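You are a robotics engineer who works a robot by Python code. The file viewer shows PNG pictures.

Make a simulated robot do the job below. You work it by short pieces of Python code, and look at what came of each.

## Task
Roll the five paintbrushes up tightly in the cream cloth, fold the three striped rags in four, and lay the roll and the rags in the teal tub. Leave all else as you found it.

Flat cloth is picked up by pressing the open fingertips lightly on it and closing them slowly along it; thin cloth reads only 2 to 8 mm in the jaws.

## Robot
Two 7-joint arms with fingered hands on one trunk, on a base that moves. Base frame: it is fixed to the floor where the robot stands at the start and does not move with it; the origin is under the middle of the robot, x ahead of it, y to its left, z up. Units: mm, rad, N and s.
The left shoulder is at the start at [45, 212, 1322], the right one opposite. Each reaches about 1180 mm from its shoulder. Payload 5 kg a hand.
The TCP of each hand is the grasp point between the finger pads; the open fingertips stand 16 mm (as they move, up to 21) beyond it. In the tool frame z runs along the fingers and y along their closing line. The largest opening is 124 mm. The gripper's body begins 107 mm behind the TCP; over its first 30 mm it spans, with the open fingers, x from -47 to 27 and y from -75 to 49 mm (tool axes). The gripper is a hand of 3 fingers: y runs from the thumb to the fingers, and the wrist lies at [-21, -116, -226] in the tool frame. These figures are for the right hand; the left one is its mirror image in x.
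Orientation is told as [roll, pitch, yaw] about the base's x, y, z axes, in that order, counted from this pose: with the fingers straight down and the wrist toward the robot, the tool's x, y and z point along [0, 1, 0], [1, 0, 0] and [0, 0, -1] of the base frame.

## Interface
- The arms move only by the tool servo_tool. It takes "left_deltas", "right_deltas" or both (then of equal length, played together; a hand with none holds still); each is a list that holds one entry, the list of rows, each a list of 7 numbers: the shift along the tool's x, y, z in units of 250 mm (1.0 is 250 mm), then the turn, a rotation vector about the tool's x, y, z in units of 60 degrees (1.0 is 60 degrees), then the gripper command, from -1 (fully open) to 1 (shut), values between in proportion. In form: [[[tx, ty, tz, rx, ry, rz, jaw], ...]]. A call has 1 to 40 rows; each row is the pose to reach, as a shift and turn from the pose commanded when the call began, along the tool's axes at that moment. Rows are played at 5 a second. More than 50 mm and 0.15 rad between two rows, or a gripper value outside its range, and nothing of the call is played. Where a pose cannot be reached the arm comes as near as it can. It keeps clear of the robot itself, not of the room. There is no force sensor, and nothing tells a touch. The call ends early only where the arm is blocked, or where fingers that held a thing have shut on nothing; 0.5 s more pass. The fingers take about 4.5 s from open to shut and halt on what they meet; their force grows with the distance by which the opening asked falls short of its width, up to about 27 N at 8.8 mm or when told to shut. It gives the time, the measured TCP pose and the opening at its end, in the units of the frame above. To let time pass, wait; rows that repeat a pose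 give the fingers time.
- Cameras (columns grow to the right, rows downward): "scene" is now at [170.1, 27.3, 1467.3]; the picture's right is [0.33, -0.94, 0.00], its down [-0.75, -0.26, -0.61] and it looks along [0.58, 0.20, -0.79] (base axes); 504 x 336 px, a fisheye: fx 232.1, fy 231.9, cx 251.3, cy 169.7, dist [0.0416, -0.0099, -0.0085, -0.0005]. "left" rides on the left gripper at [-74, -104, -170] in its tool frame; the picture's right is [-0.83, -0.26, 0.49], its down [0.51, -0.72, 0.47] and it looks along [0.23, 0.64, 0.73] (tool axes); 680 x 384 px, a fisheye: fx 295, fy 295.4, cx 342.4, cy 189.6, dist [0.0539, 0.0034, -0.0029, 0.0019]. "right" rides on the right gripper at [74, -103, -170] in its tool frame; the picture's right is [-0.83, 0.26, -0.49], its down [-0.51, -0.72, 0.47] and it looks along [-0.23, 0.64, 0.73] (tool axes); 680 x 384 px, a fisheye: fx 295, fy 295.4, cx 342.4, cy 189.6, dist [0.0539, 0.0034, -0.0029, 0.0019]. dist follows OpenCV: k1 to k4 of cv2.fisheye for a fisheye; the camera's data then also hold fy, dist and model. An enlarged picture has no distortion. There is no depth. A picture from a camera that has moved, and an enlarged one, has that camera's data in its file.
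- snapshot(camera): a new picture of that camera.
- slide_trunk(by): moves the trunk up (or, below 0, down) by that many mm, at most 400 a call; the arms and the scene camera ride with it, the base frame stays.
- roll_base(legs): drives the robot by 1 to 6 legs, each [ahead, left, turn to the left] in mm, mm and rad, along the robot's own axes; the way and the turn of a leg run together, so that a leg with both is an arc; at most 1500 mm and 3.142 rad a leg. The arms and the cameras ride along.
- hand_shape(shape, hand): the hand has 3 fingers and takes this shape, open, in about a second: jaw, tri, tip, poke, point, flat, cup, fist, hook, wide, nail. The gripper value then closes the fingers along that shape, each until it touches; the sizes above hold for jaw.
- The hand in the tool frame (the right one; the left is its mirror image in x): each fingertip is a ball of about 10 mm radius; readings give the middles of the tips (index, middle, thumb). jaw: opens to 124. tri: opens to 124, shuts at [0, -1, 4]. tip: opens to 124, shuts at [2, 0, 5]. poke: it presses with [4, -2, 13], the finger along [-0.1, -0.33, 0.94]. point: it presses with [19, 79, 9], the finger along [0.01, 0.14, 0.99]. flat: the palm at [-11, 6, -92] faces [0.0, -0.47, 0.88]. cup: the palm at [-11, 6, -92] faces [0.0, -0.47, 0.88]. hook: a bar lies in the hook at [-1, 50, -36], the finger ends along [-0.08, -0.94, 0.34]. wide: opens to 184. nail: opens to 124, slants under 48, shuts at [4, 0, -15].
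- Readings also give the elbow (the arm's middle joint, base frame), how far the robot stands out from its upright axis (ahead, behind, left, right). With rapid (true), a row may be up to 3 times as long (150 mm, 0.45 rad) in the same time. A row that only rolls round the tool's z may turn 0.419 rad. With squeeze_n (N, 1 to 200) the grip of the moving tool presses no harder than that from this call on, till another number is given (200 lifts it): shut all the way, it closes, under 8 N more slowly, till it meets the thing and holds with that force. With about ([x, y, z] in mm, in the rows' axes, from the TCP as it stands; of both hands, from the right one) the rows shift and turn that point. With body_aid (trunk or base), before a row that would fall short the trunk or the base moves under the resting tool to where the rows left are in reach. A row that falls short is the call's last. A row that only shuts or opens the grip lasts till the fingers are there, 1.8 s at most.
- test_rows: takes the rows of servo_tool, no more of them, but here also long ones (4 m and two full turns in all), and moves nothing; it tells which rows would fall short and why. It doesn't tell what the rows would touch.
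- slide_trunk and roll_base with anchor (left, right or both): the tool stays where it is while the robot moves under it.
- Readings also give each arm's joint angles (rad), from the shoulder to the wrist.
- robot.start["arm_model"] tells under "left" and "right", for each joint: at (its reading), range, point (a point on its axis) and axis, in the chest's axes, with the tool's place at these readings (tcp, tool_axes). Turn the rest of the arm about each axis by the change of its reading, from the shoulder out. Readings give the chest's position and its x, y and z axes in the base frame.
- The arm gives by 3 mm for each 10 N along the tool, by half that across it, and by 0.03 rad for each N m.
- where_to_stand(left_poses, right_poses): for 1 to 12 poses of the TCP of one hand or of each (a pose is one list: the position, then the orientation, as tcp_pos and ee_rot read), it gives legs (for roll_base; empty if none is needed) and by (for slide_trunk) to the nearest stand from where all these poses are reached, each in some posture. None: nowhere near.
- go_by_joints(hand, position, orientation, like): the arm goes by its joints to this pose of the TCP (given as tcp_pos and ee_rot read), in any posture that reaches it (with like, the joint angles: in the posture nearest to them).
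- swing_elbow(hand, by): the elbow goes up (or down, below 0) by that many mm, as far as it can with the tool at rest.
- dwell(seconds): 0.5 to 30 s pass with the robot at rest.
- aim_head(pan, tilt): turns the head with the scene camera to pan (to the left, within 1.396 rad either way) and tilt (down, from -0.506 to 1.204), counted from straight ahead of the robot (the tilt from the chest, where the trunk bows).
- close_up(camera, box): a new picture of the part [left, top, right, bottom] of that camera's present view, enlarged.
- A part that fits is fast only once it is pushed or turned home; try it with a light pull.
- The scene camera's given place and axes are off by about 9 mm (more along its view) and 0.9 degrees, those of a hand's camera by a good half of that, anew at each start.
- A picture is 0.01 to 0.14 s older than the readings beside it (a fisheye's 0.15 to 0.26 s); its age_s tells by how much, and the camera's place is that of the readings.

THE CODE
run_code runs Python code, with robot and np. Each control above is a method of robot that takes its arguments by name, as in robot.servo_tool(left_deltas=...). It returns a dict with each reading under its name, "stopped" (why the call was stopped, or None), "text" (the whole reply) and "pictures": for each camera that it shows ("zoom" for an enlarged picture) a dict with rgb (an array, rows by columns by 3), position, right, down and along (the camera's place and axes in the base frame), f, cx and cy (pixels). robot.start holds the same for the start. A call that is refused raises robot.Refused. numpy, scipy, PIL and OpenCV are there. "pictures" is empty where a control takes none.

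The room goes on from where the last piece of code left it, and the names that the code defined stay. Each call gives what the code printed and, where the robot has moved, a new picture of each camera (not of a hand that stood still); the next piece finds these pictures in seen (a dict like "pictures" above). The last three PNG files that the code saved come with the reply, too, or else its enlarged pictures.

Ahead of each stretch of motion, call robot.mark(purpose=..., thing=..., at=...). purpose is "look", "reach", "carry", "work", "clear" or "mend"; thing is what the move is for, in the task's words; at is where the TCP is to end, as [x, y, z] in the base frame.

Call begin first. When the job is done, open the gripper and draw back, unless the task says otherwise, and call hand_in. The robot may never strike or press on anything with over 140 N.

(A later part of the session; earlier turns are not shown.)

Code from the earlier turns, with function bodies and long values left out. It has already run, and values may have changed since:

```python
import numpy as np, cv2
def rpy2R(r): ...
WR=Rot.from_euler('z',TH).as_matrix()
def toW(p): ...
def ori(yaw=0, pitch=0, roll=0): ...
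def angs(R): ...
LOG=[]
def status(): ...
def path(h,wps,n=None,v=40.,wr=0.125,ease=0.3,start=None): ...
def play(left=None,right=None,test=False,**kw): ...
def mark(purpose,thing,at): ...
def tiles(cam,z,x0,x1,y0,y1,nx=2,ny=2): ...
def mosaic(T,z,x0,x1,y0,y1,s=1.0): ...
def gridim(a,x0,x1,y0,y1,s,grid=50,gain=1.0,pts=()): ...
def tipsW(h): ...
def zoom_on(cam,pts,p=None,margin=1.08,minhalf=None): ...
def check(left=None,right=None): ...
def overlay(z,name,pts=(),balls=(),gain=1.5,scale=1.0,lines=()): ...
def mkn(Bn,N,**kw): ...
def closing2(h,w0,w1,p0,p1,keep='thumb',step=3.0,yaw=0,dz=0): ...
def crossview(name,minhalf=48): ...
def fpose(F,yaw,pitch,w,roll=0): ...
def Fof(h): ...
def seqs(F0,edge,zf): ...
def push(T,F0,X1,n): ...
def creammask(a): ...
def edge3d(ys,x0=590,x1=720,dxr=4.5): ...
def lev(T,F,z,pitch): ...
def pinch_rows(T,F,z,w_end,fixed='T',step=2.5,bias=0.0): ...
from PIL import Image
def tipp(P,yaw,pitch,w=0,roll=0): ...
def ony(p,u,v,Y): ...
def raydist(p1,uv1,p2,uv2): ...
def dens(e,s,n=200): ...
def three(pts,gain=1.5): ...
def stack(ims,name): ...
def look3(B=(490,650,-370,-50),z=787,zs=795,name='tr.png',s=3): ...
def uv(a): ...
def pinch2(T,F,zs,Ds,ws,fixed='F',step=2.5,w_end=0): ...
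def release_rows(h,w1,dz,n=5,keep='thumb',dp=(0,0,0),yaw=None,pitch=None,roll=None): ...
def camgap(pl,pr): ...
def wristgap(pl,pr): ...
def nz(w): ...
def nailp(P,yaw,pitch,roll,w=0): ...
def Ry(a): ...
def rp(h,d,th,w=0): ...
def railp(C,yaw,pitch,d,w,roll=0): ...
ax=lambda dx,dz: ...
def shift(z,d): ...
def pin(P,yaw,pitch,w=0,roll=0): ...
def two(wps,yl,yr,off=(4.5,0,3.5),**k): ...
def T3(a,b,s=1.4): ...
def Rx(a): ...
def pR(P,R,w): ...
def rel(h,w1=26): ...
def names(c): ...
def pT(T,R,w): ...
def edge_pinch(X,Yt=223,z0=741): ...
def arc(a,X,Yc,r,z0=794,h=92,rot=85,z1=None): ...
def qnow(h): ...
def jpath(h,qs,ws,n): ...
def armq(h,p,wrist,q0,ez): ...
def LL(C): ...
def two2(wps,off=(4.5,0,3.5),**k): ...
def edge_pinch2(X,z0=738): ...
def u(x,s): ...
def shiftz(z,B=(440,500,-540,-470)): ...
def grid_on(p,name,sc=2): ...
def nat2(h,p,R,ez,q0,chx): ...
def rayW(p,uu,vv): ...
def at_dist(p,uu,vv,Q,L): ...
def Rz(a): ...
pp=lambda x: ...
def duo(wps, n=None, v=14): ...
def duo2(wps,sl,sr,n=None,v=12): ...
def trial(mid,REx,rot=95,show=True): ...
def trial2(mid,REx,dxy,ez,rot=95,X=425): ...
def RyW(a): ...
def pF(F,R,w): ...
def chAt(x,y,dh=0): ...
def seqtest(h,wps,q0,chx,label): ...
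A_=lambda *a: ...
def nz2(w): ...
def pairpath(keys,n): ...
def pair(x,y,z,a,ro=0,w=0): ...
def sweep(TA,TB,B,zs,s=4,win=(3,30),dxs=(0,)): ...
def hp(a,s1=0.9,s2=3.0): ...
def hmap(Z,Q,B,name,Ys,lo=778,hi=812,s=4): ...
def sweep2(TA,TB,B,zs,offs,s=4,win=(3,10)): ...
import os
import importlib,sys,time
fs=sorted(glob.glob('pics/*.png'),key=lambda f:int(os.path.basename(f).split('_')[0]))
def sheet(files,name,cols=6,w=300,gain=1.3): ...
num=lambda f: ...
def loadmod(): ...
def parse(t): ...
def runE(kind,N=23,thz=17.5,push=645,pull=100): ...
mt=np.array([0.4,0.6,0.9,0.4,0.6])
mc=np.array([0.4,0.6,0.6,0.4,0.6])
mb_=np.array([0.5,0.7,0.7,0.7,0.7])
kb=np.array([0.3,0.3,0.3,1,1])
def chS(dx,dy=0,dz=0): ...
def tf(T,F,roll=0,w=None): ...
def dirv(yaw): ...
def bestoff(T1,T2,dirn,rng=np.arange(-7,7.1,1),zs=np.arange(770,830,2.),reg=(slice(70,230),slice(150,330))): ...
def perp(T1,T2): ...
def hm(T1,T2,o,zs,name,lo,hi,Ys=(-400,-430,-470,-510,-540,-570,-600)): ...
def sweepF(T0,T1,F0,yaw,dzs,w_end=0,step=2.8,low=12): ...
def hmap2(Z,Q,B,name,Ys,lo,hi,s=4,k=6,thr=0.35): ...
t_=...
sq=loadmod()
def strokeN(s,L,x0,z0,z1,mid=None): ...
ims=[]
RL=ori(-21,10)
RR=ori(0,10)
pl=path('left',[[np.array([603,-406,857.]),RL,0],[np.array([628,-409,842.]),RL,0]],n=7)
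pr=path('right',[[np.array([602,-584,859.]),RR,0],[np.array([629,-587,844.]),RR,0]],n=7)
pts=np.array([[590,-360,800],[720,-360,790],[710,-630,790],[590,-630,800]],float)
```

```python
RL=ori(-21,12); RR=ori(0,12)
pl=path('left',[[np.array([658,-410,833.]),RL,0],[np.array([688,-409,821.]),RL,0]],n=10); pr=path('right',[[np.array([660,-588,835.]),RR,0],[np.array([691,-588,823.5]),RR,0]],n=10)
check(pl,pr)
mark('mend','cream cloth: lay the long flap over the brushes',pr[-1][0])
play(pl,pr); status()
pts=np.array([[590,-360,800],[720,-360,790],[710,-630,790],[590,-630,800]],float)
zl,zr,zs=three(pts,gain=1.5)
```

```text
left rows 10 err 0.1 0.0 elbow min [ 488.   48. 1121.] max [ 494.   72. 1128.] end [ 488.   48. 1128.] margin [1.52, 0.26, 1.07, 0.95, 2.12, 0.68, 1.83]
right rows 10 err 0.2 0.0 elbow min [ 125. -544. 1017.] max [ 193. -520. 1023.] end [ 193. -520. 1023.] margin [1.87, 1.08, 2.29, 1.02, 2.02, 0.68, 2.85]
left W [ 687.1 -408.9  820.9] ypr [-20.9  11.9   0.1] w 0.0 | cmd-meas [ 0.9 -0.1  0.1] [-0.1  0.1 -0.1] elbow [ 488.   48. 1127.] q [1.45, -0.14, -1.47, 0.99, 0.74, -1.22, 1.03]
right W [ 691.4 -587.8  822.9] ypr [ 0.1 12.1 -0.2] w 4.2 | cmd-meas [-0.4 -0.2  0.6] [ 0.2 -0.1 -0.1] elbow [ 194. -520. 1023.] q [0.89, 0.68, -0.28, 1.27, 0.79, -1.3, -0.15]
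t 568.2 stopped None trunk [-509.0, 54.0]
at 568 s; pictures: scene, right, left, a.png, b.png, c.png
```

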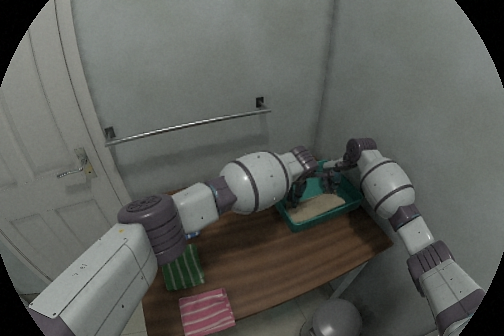

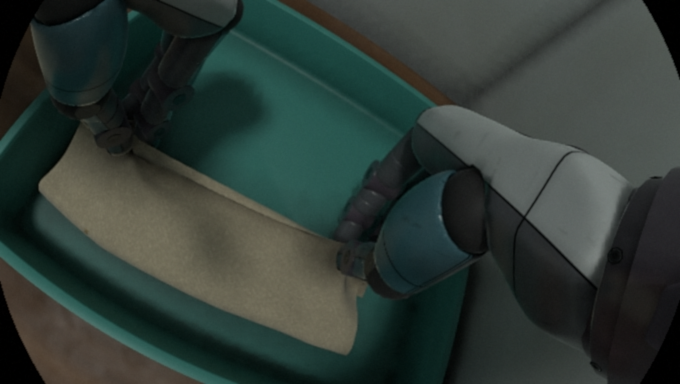

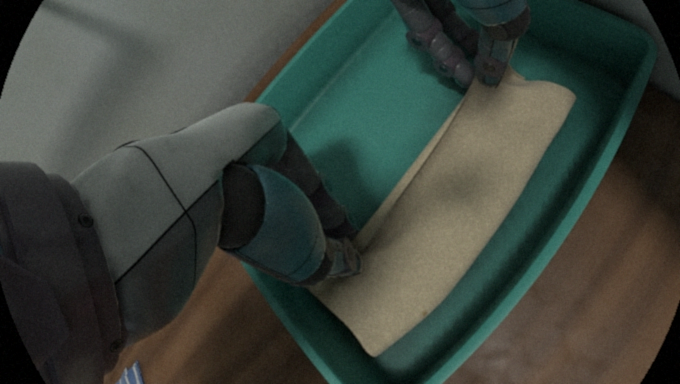

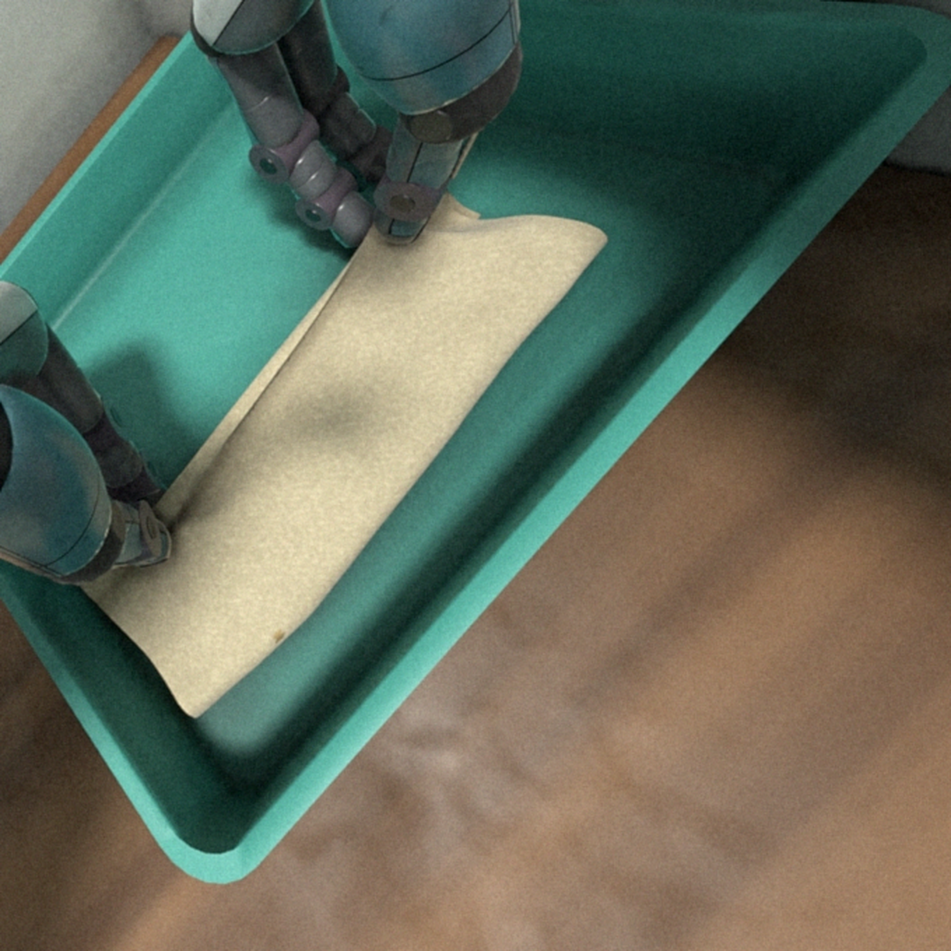

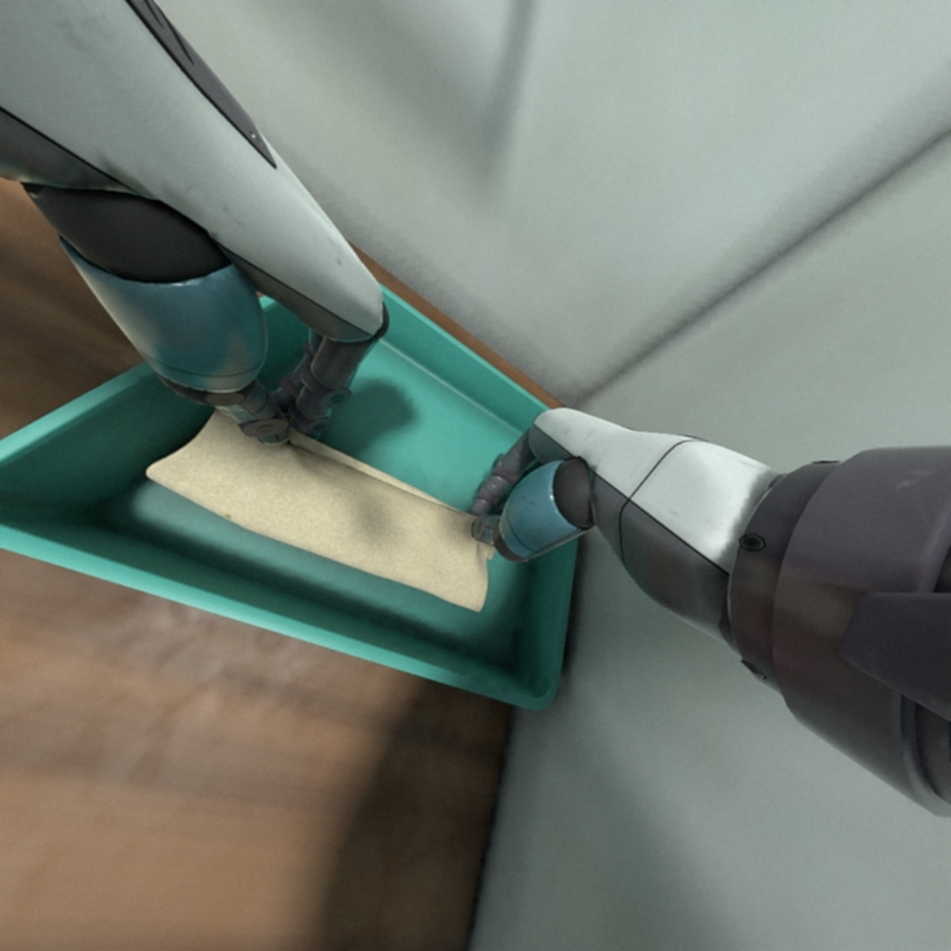

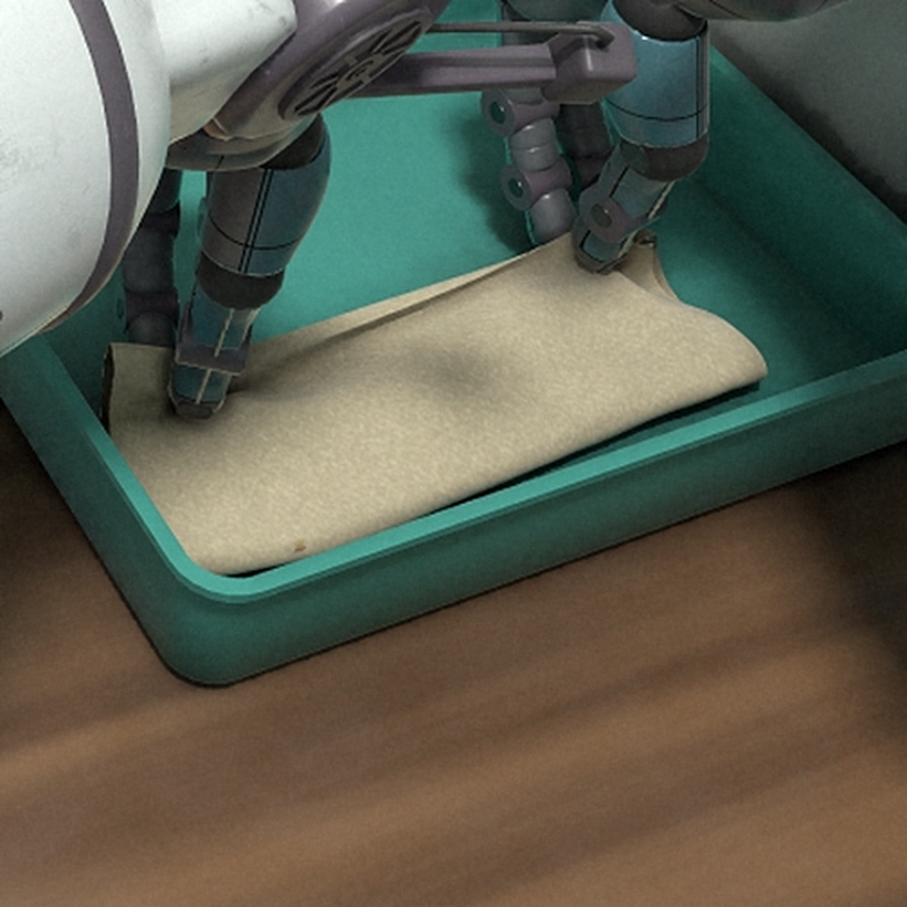

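```python
B=(590,730,-640,-350)
T1=tiles('right',805,*B,1,3); T2=tiles('left',805,*B,1,3)
n_=perp(T1,T2); zs=np.arange(765,830,0.75)
C=sweep2(T1,T2,B,zs,[tuple(n_*d) for d in (-2.9,-2.3,-1.8)],s=4,win=(4,10)).max(1); Z=zs[C.argmax(0)]; Q=C.max(0)
hmap2(Z,Q,B,'s.png',[-385,-420,-450,-490,-530,-560,-600],770,820)
stack([gridim(mosaic(T1,797,*B,4),*B,4,gain=1.5,grid=20,pts=tipsW('right')),gridim(mosaic(T2,797,*B,4),*B,4,gain=1.5,grid=20,pts=tipsW('left'))],'tr.png')
```

```text
at 568 s; pictures: s.png, tr.png
```

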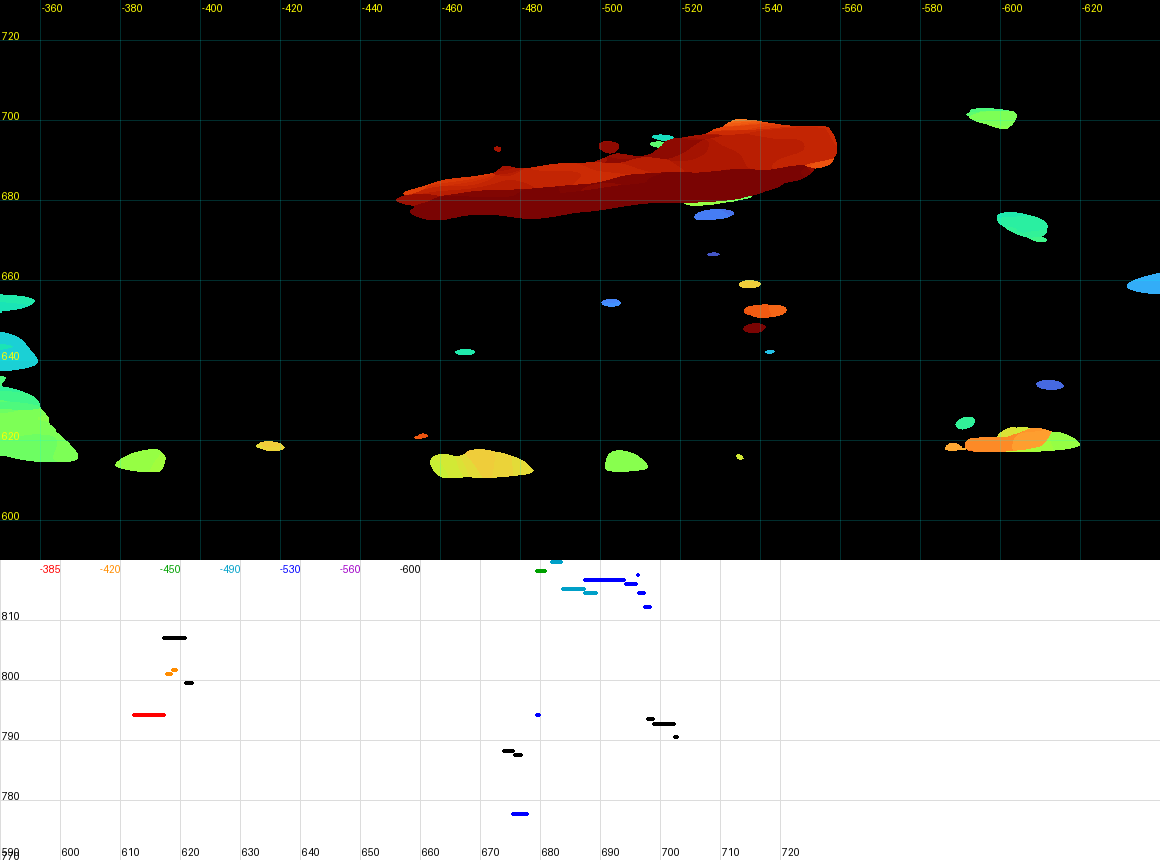

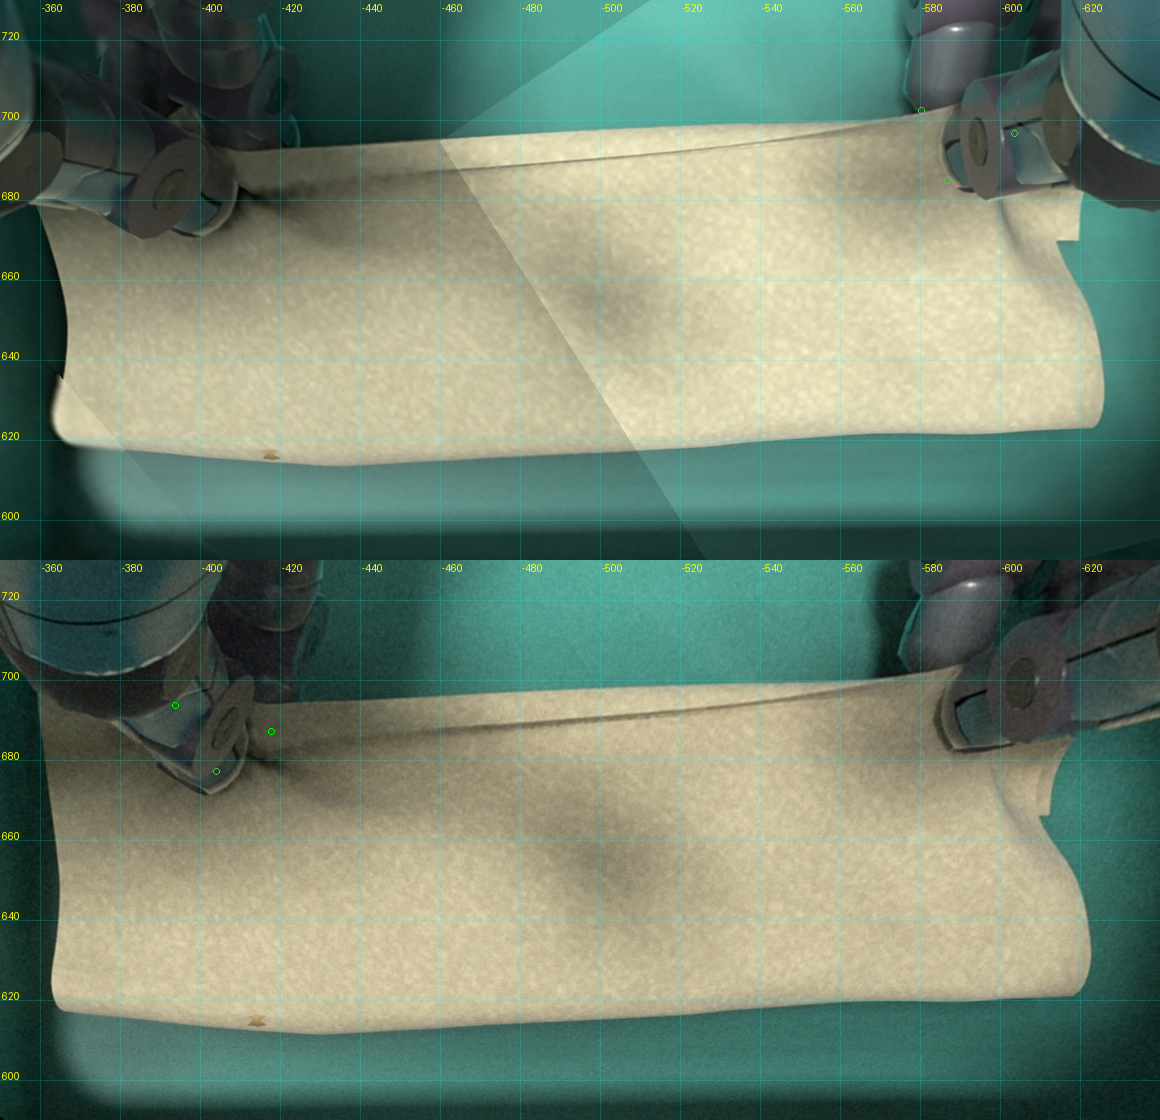

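```python
def hmauto(T1,T2,B,zs,name,Ys,lo,hi,rng=np.arange(-5,5.1,0.5),reg=None,win=(4,10)):
    n_=perp(T1,T2); C=sweep2(T1,T2,B,zs[::3],[tuple(n_*d) for d in rng],s=3,win=(6,12)).max(0)
    H,W=C.shape[1:]; m=np.sort(C.reshape(len(rng),-1),1)[:,-H*W//4:].mean(1); o=rng[m.argmax()]; print('offset',o,m.max().round(2))
    C=sweep2(T1,T2,B,zs,[tuple(n_*d) for d in (o-.5,o,o+.5)],s=4,win=win).max(1); Z=zs[C.argmax(0)]; Q=C.max(0); hmap2(Z,Q,B,name,Ys,lo,hi); return Z,Q
Z,Q=hmauto(T1,T2,B,zs,'s.png',[-385,-420,-450,-490,-530,-560,-600],770,830)
```

```text
offset 0.0 0.71
at 568 s; pictures: s.png
```

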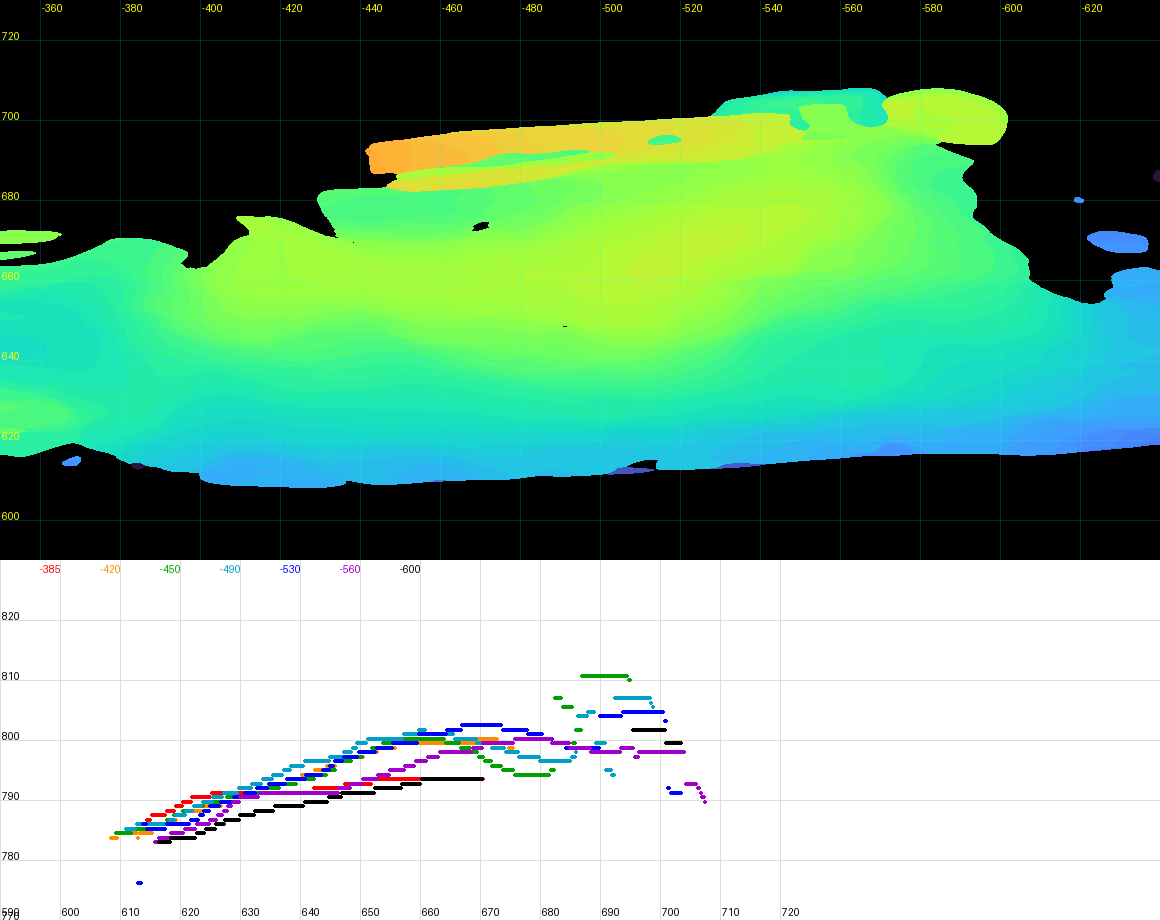

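```python
t_=open('sq.py').read()
t_+='''
def mkD(Bn,N,**kw):
    s=Sim(Bn,N,np.array([628,641,655.5,668.5,662.]),by=np.array([0,0,0,0,10.6]),**kw); s.rf=300.
    poly=[(632,17),(645,19),(656,27),(666,27),(675,18),(678,8),(674,1.2),(622,1.2),(616,6),(617,13),(626,19.5),(644,22.5),(655,30.5),(668,30.5),(690,26),(698,18),(699,8),(692,1.3),(660,1.3)]
    poly[-2:]=[(702,2),(760,1.3)]
    s.x[:,:N]=resamp(poly,N); s.run(0.4); s.snap(); return s
'''
open('sq.py','w').write(t_); sq=loadmod()
def mv(s,T,a,b,sn=False):
    s.run(T,fing=sq.FF(s,a,b))
    if sn: s.snap()
def away(s,sn=True):
    f=s.x[:,-2:].copy(); f[:,0,0]-=8; f[:,1,0]+=8; s.run(0.15,fing=f); f=f.copy(); f[...,1]+=50; s.run(0.15,fing=f); s.setf(sq.FF(s,sq.AW,sq.AW)); s.run(0.3)
    if sn: s.snap()
def presq(s,kind):
    s.setf(sq.FF(s,(605,50),(697,50))); mv(s,0.2,(605,13),(697,15))
    if kind=='push': mv(s,0.6,(665,13),(757,15),True)
    if kind=='sq': mv(s,0.4,(645,13),(737,15)); mv(s,0.4,(668,13),(735,15),True)
    if kind=='scoop': mv(s,0.4,(645,13),(737,15)); mv(s,0.1,(651,13),(735,15)); mv(s,0.5,(674,28),(735,15),True)
    away(s)
def ld(s,w=30,H=22,D=85):
    lo,hi,tp=sq.ext(s); c=(lo+hi)/2
    s.setf(sq.FF(s,(lo-22,50),(hi+22,50))); mv(s,0.2,(lo-22,11.5),(hi+22,14))
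    mv(s,0.6,(c-w/2-10,11.5),(c+w/2+10,14),True); mv(s,0.3,(c-w/2-10,11.5+H),(c+w/2+10,14+H))
    mv(s,0.6,(c-w/2-10+D,11.5+H*.6),(c+w/2+10+D,14+H*.6),True); mv(s,0.2,(c-w/2-10+D+10,13),(c+w/2+10+D+10,14)); mv(s,0.3,(c-w/2-18+D+10,13),(c+w/2+18+D+10,14)); away(s)
import copy
t0=time.time(); ims=[]
mt=np.array([0.4,0.6,0.9,0.5]); mc=np.array([0.4,0.6,0.6,0.5]); mb_=np.array([0.5,0.7,0.7,0.7]); kb=np.array([0.3,0.3,0.3,1])
s0=sq.mkD(4,23,mu_t=mt,mu_c=mc,mu_b=mb_,kb=kb)
for kind in ('push','sq','scoop'):
    s=copy.deepcopy(s0); presq(s,kind); ld(s,D=55); print(kind,sq.stats(s))
    s.draw('t.png',[kind]*4,w=150,hh=66,sc=1.7); ims.append(Image.open('t.png').copy())
os.remove('t.png'); stack(ims,'s.png'); print(time.time()-t0)
```

```text
push (array([1. , 1.2, 1.5, 1.4]), array([109.,  77.,  65.,  68.]), array([29., 30., 30., 31.]))
sq (array([1.3, 1. , 1.2, 1.1]), array([112.,  92.,  74.,  81.]), array([29., 26., 28., 21.]))
scoop (array([1. , 1.2, 1.2, 1.6]), array([67., 78., 74., 68.]), array([28., 31., 30., 29.]))
17.432203769683838
at 568 s; pictures: s.png
```

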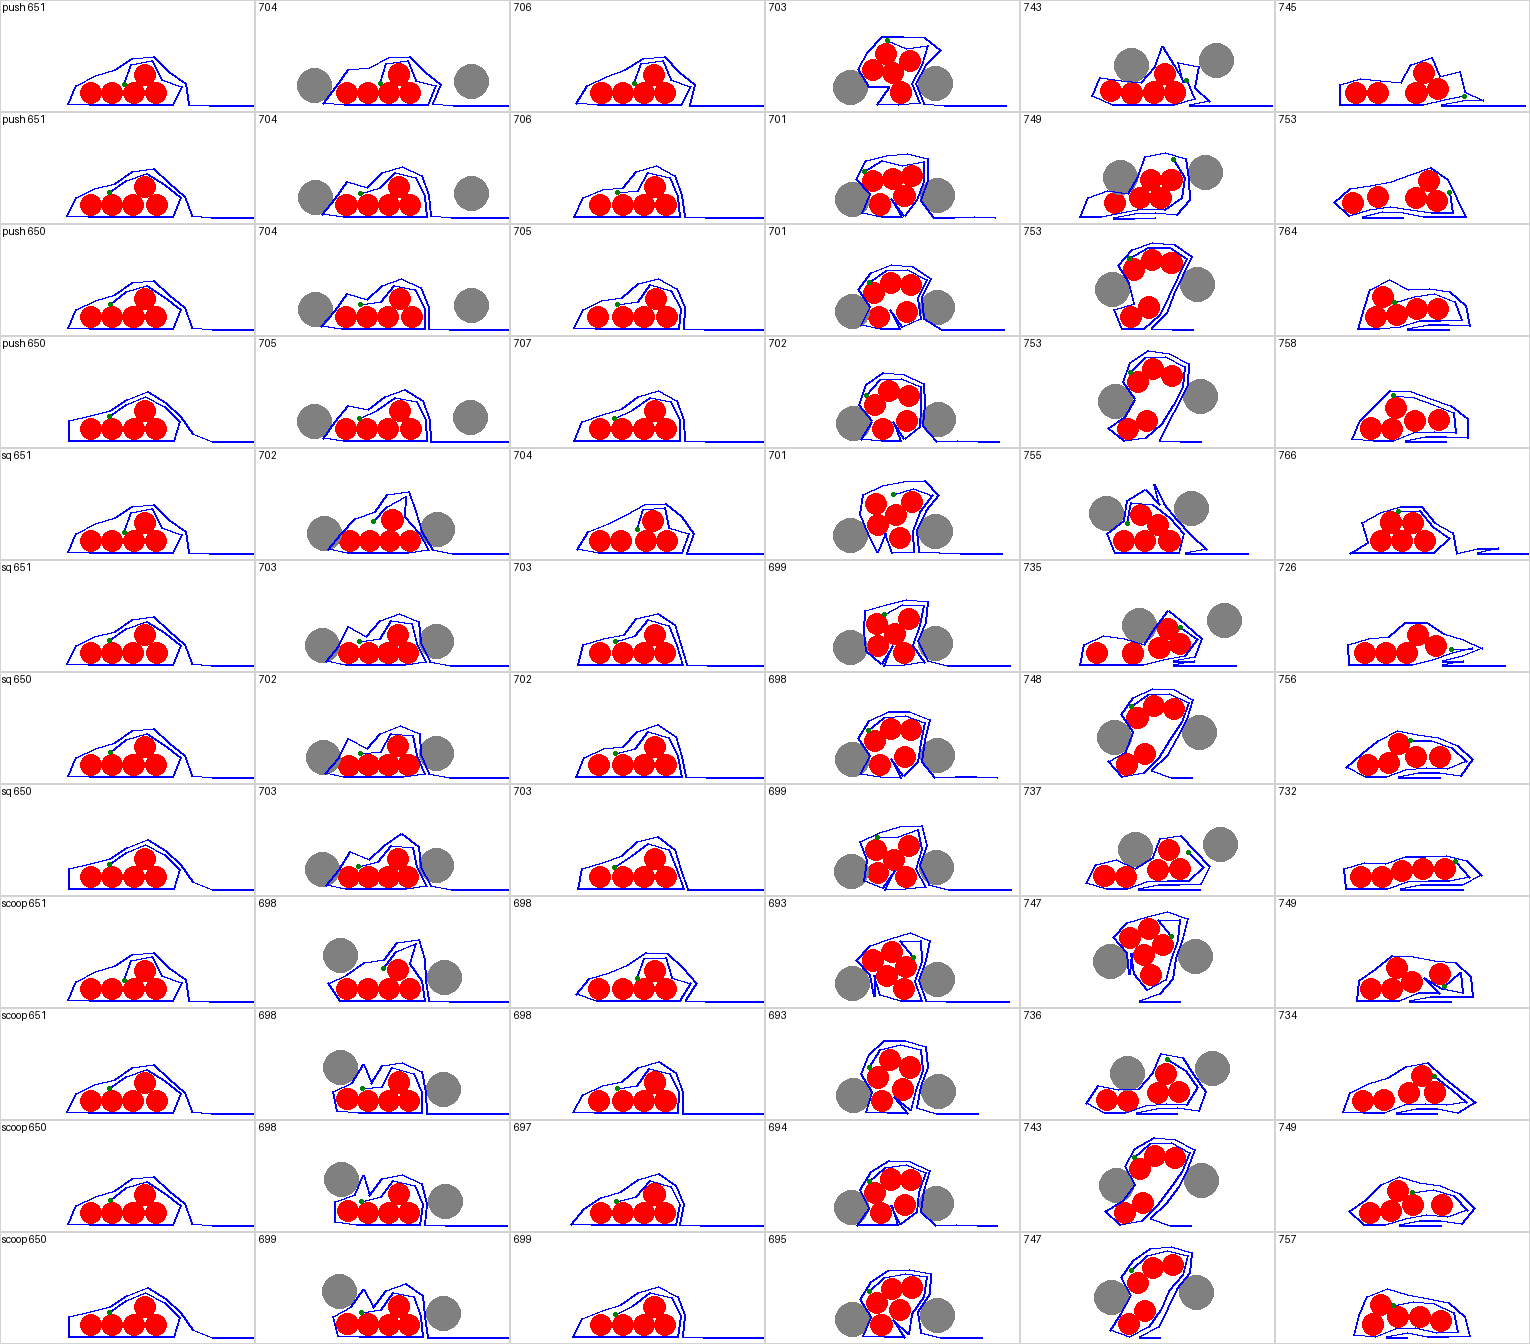

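```python
t_=open('simw.py').read()
if 's.ff=' not in t_: t_=t_.replace("        v[:,:N+5]+=dt*f","        s.ff=f[:,N+5:].copy()\n        v[:,:N+5]+=dt*f"); open('simw.py','w').write(t_)
sq=loadmod()
def grip(s,st,T,dx=0,dz=0,F0=3e6,vmax=45.,wmin=8,rot=0):
    """st: dict c (x,z), w, th; closes with a force limit while moving"""
    n=int(T/0.01)
    for k in range(n):
        F=(np.abs(s.ff[:,0,0])+np.abs(s.ff[:,1,0]))/2
        st['w']=np.maximum(wmin,st['w']-0.01*np.clip((F0-F)/F0*vmax,-vmax,vmax)); st['x']=st['x']+dx/n; st['z']=st['z']+dz/n; st['th']+=rot/n
        d=st['w']/2+10; th=np.radians(st['th'])
        s.run(0.01,fing=sq.FF(s,(st['x']-d*np.cos(th),st['z']+d*np.sin(th)-1),(st['x']+d*np.cos(th),st['z']-d*np.sin(th)+1.5)))
def squeeze2(s,w=38,zt=13,zf=17):
    s.setf(sq.FF(s,(605,50),(715,50))); mv(s,0.2,(605,zt),(715,zf)); mv(s,0.4,(650,zt),(745,zf))
    c=700; mv(s,0.7,(c-w/2-10,zt),(c+w/2+10,zf),True)
def smooth(s,L=25):
    f=s.x[0,-2:]; lo,hi,tp=sq.ext(s); mv(s,0.2,(f[0,0]-3,13),(hi+30,20)); mv(s,0.15,(f[0,0]-3,13),(hi+30,9.5)); mv(s,0.3,(f[0,0]-3,13),(hi+30+L,9.5)); mv(s,0.15,(f[0,0]-10,30),(hi+30+L,30)); away(s)
def ld2(s,H=60,D=70,F0=3e6):
    lo,hi,tp=sq.ext(s); c=s.br()[...,0].mean(1); st=dict(x=c,z=np.full(s.B,12.),w=np.full(s.B,68.),th=0.)
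    s.setf(sq.FF(s,(c-44,50),(c+44,50))); mv(s,0.2,(c-44,11),(c+44,13.5))
    grip(s,st,0.9,F0=F0); s.snap(); grip(s,st,0.4,dz=H,F0=F0); s.snap(); grip(s,st,0.6,dx=D,dz=-H+6,F0=F0); s.snap(); grip(s,st,0.15,dx=8,dz=-5,F0=F0)
    mv(s,0.3,(st['x']-st['w']/2-22,13),(st['x']+st['w']/2+22,14)); away(s); print(st['w'].round())
t0=time.time(); ims=[]
s0=sq.mkD(4,23,mu_t=mt,mu_c=mc,mu_b=mb_,kb=kb)
for w_,zt in ((38,13),(32,13)):
    s=copy.deepcopy(s0); squeeze2(s,w_,zt); smooth(s); print(sq.stats(s)); ld2(s); print(w_,sq.stats(s))
    s.draw('t.png',[str(w_)]*4,w=130,hh=100,sc=1.7); ims.append(Image.open('t.png').copy())
os.remove('t.png'); stack(ims,'s.png'); print(time.time()-t0)
```

```text
(array([1.2, 1.3, 1.4, 1.2]), array([129., 118., 118., 136.]), array([31., 29., 32., 19.]))
[159. 159. 159. 160.]
38 (array([1.1, 1.3, 1.4, 1.1]), array([101., 115., 110., 138.]), array([20., 20., 33., 21.]))
(array([1.4, 1.1, 1.1, 1.3]), array([127., 113., 107., 112.]), array([30., 26., 28., 31.]))
[159. 159. 159. 159.]
32 (array([1.5, 1.1, 1. , 1.1]), array([115., 115., 117., 118.]), array([31., 21., 19., 20.]))
16.0696280002594
at 568 s; pictures: s.png
```

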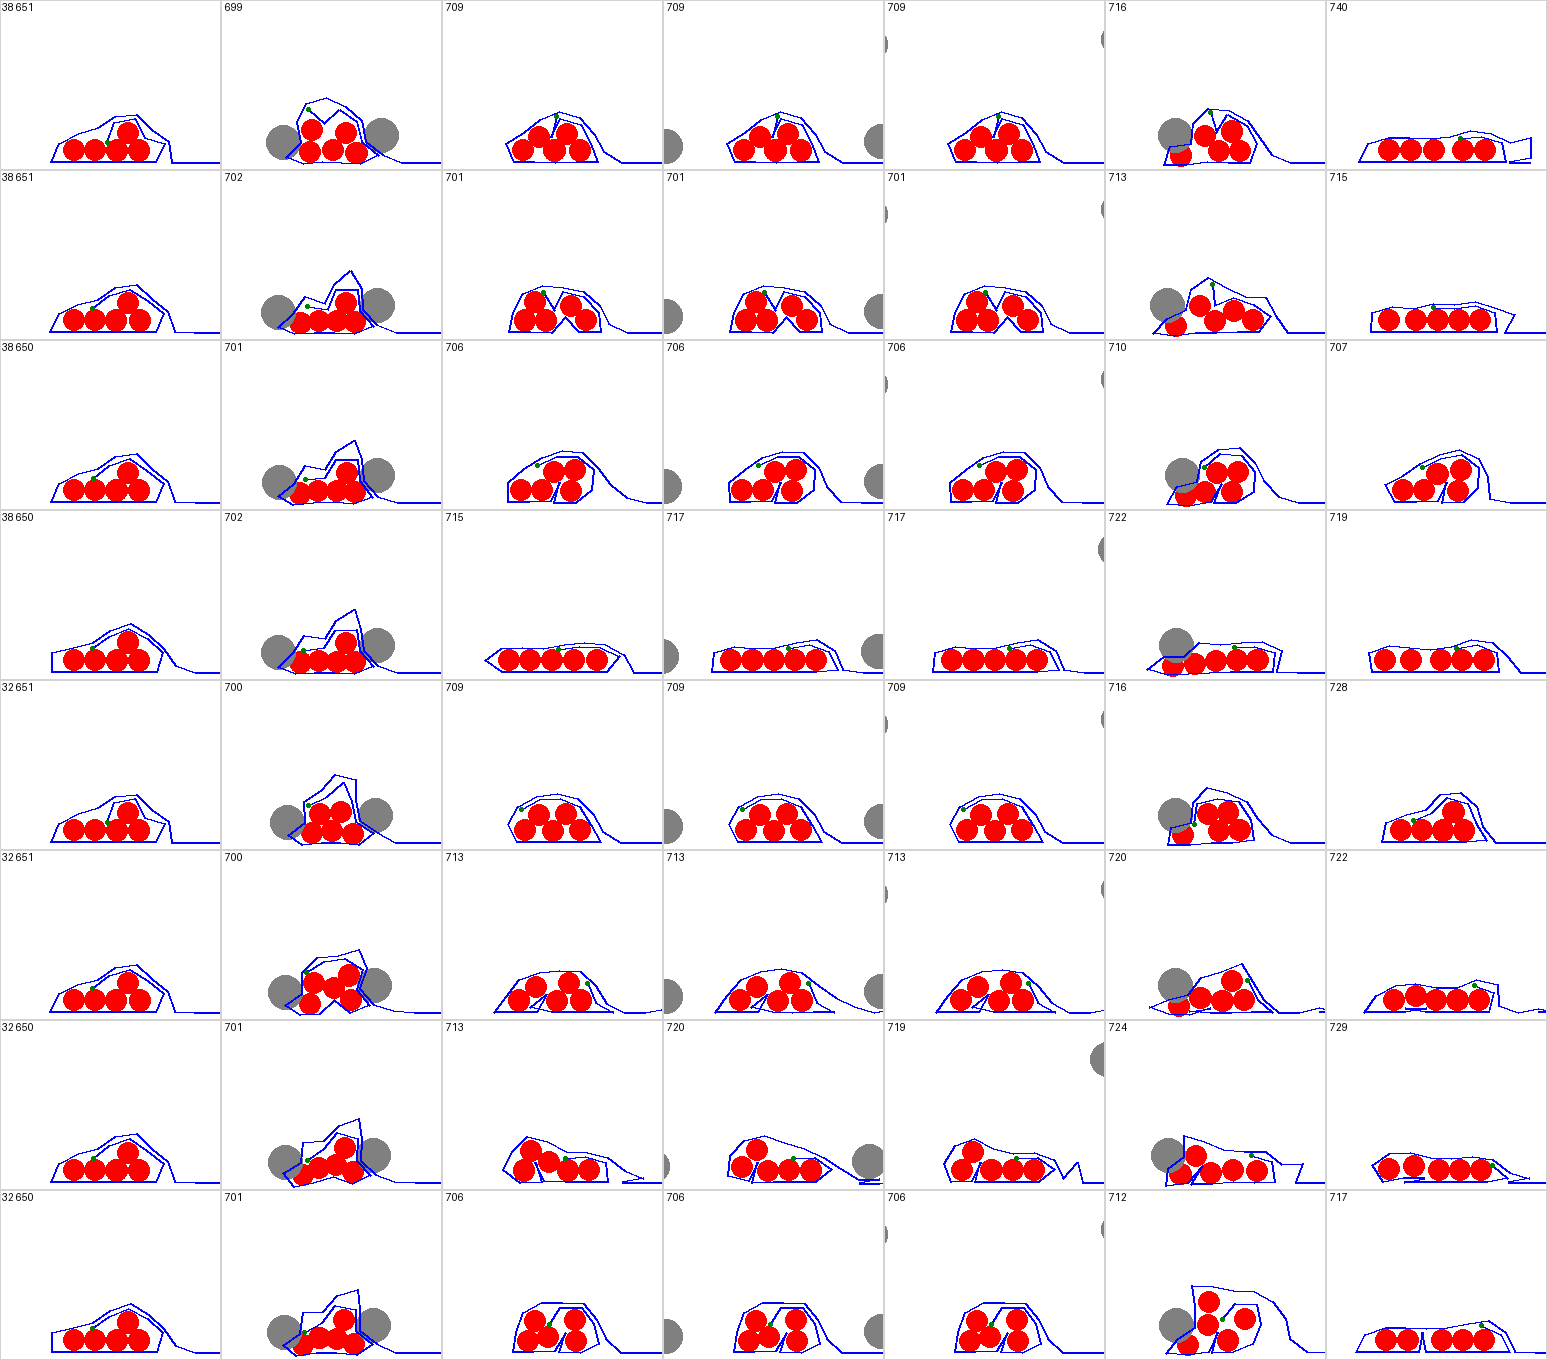

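```python
t_=open('simw.py').read()
t_=t_.replace("s.ff=f[:,N+5:].copy()","s.ff=f[:,N+5:]+v[:,N+5:]*(s.m[N+5:,None]*6)")
if 's.pi' not in t_.replace('s.pin',''):
    t_=t_.replace("f[:,0]+=2e5*(s.pin-x[:,0])-200*v[:,0]","f[:,s.pi]+=2e5*(s.pin-x[:,s.pi])-200*v[:,s.pi]").replace("p0=s.x[:,0].copy()","p0=s.x[:,s.pi].copy()").replace("s.rf=0.","s.rf=0.;s.pi=0")
open('simw.py','w').write(t_)
t_=open('sq.py').read().replace("(s.x[:,0] if s.pin is None","(s.x[:,s.pi] if s.pin is None"); open('sq.py','w').write(t_); sq=loadmod()
t0=time.time(); ims=[]
s0=sq.mkD(4,23,mu_t=mt,mu_c=mc,mu_b=mb_,kb=kb); s0.pi=18; print(s0.x[0,16:23].round())
sq.moves(s0,[(690,30)]); s0.frames=[]; s0.snap()
for name,upath,dpath in (('vert',[(670,62),(645,85),(632,100),(632,110)],[(655,95),(685,62),(700,35),(700,14)]),
                         ('back',[(670,62),(635,85),(605,92),(590,92)],[(620,80),(650,55),(668,32),(668,14)]),
                         ('wall',[(670,62),(635,85),(600,85),(578,78)],[(605,72),(635,55),(655,35),(658,14)])):
    s=copy.deepcopy(s0); sq.moves(s,upath,v=120,snapat=(1,3)); sq.moves(s,dpath,v=120,snapat=(1,3)); s.run(0.4); s.snap(); print(name,sq.stats(s),[x.round() for x in sq.ext(s)])
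    s.draw('t.png',[name]*4,w=140,hh=70,sc=1.8); ims.append(Image.open('t.png').copy())
os.remove('t.png'); stack(ims,'s.png'); print(time.time()-t0)
```

```text
[[675.  21.]
 [685.  14.]
 [687.   2.]
 [699.   1.]
 [711.   1.]
 [724.   1.]
 [736.   1.]]
vert (array([1.4, 1.3, 1.5, 1.5]), array([ 89.,  82.,  85., 101.]), array([30., 32., 31., 30.])) [array([624., 625., 624., 625.]), array([676., 678., 677., 675.]), array([25., 25., 25., 25.])]
back (array([1., 1., 1., 1.]), array([86., 86., 86., 97.]), array([32., 31., 31., 21.])) [array([618., 614., 616., 612.]), array([671., 670., 670., 675.]), array([24., 23., 24., 15.])]
wall (array([0.9, 0.5, 0.4, 0.1]), array([87., 98., 98., 71.]), array([26., 24., 17., 41.])) [array([629., 644., 655., 641.]), array([685., 777., 740., 727.]), array([24., 15., 25., 12.])]
11.094482183456421
at 568 s; pictures: s.png
```

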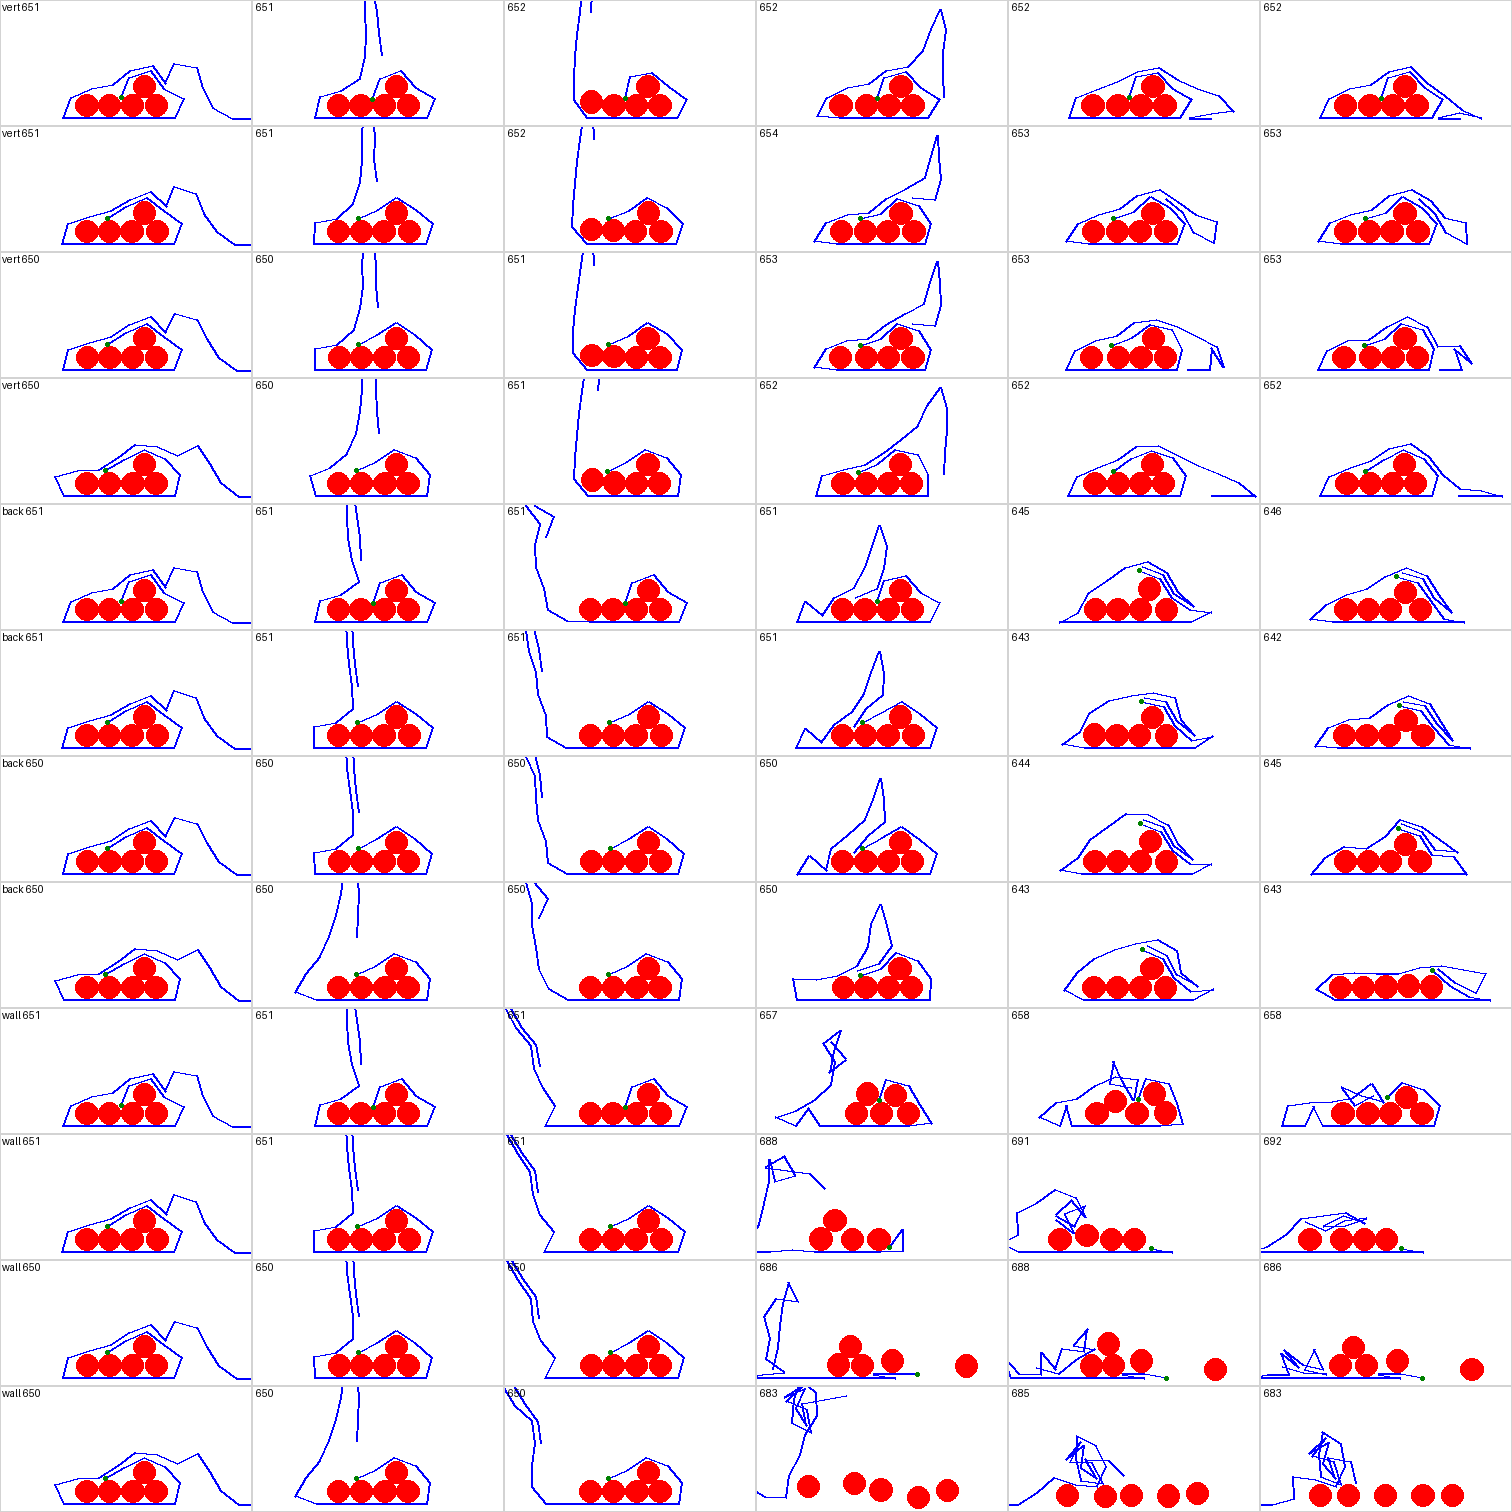

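```python
z1=zoom_on('scene',[[660,-610,800]],minhalf=12); overlay(z1,'c.png',gain=1.8,scale=1.8)
z2=zoom_on('right',[[620,-620,790],[700,-610,800]],margin=1.3); overlay(z2,'b.png',gain=1.6,scale=1.4)
z3=zoom_on('scene',[[660,-375,805]],minhalf=13); overlay(z3,'a.png',gain=1.8,scale=1.8)
```

```text
at 568 s; pictures: c.png, b.png, a.png
```

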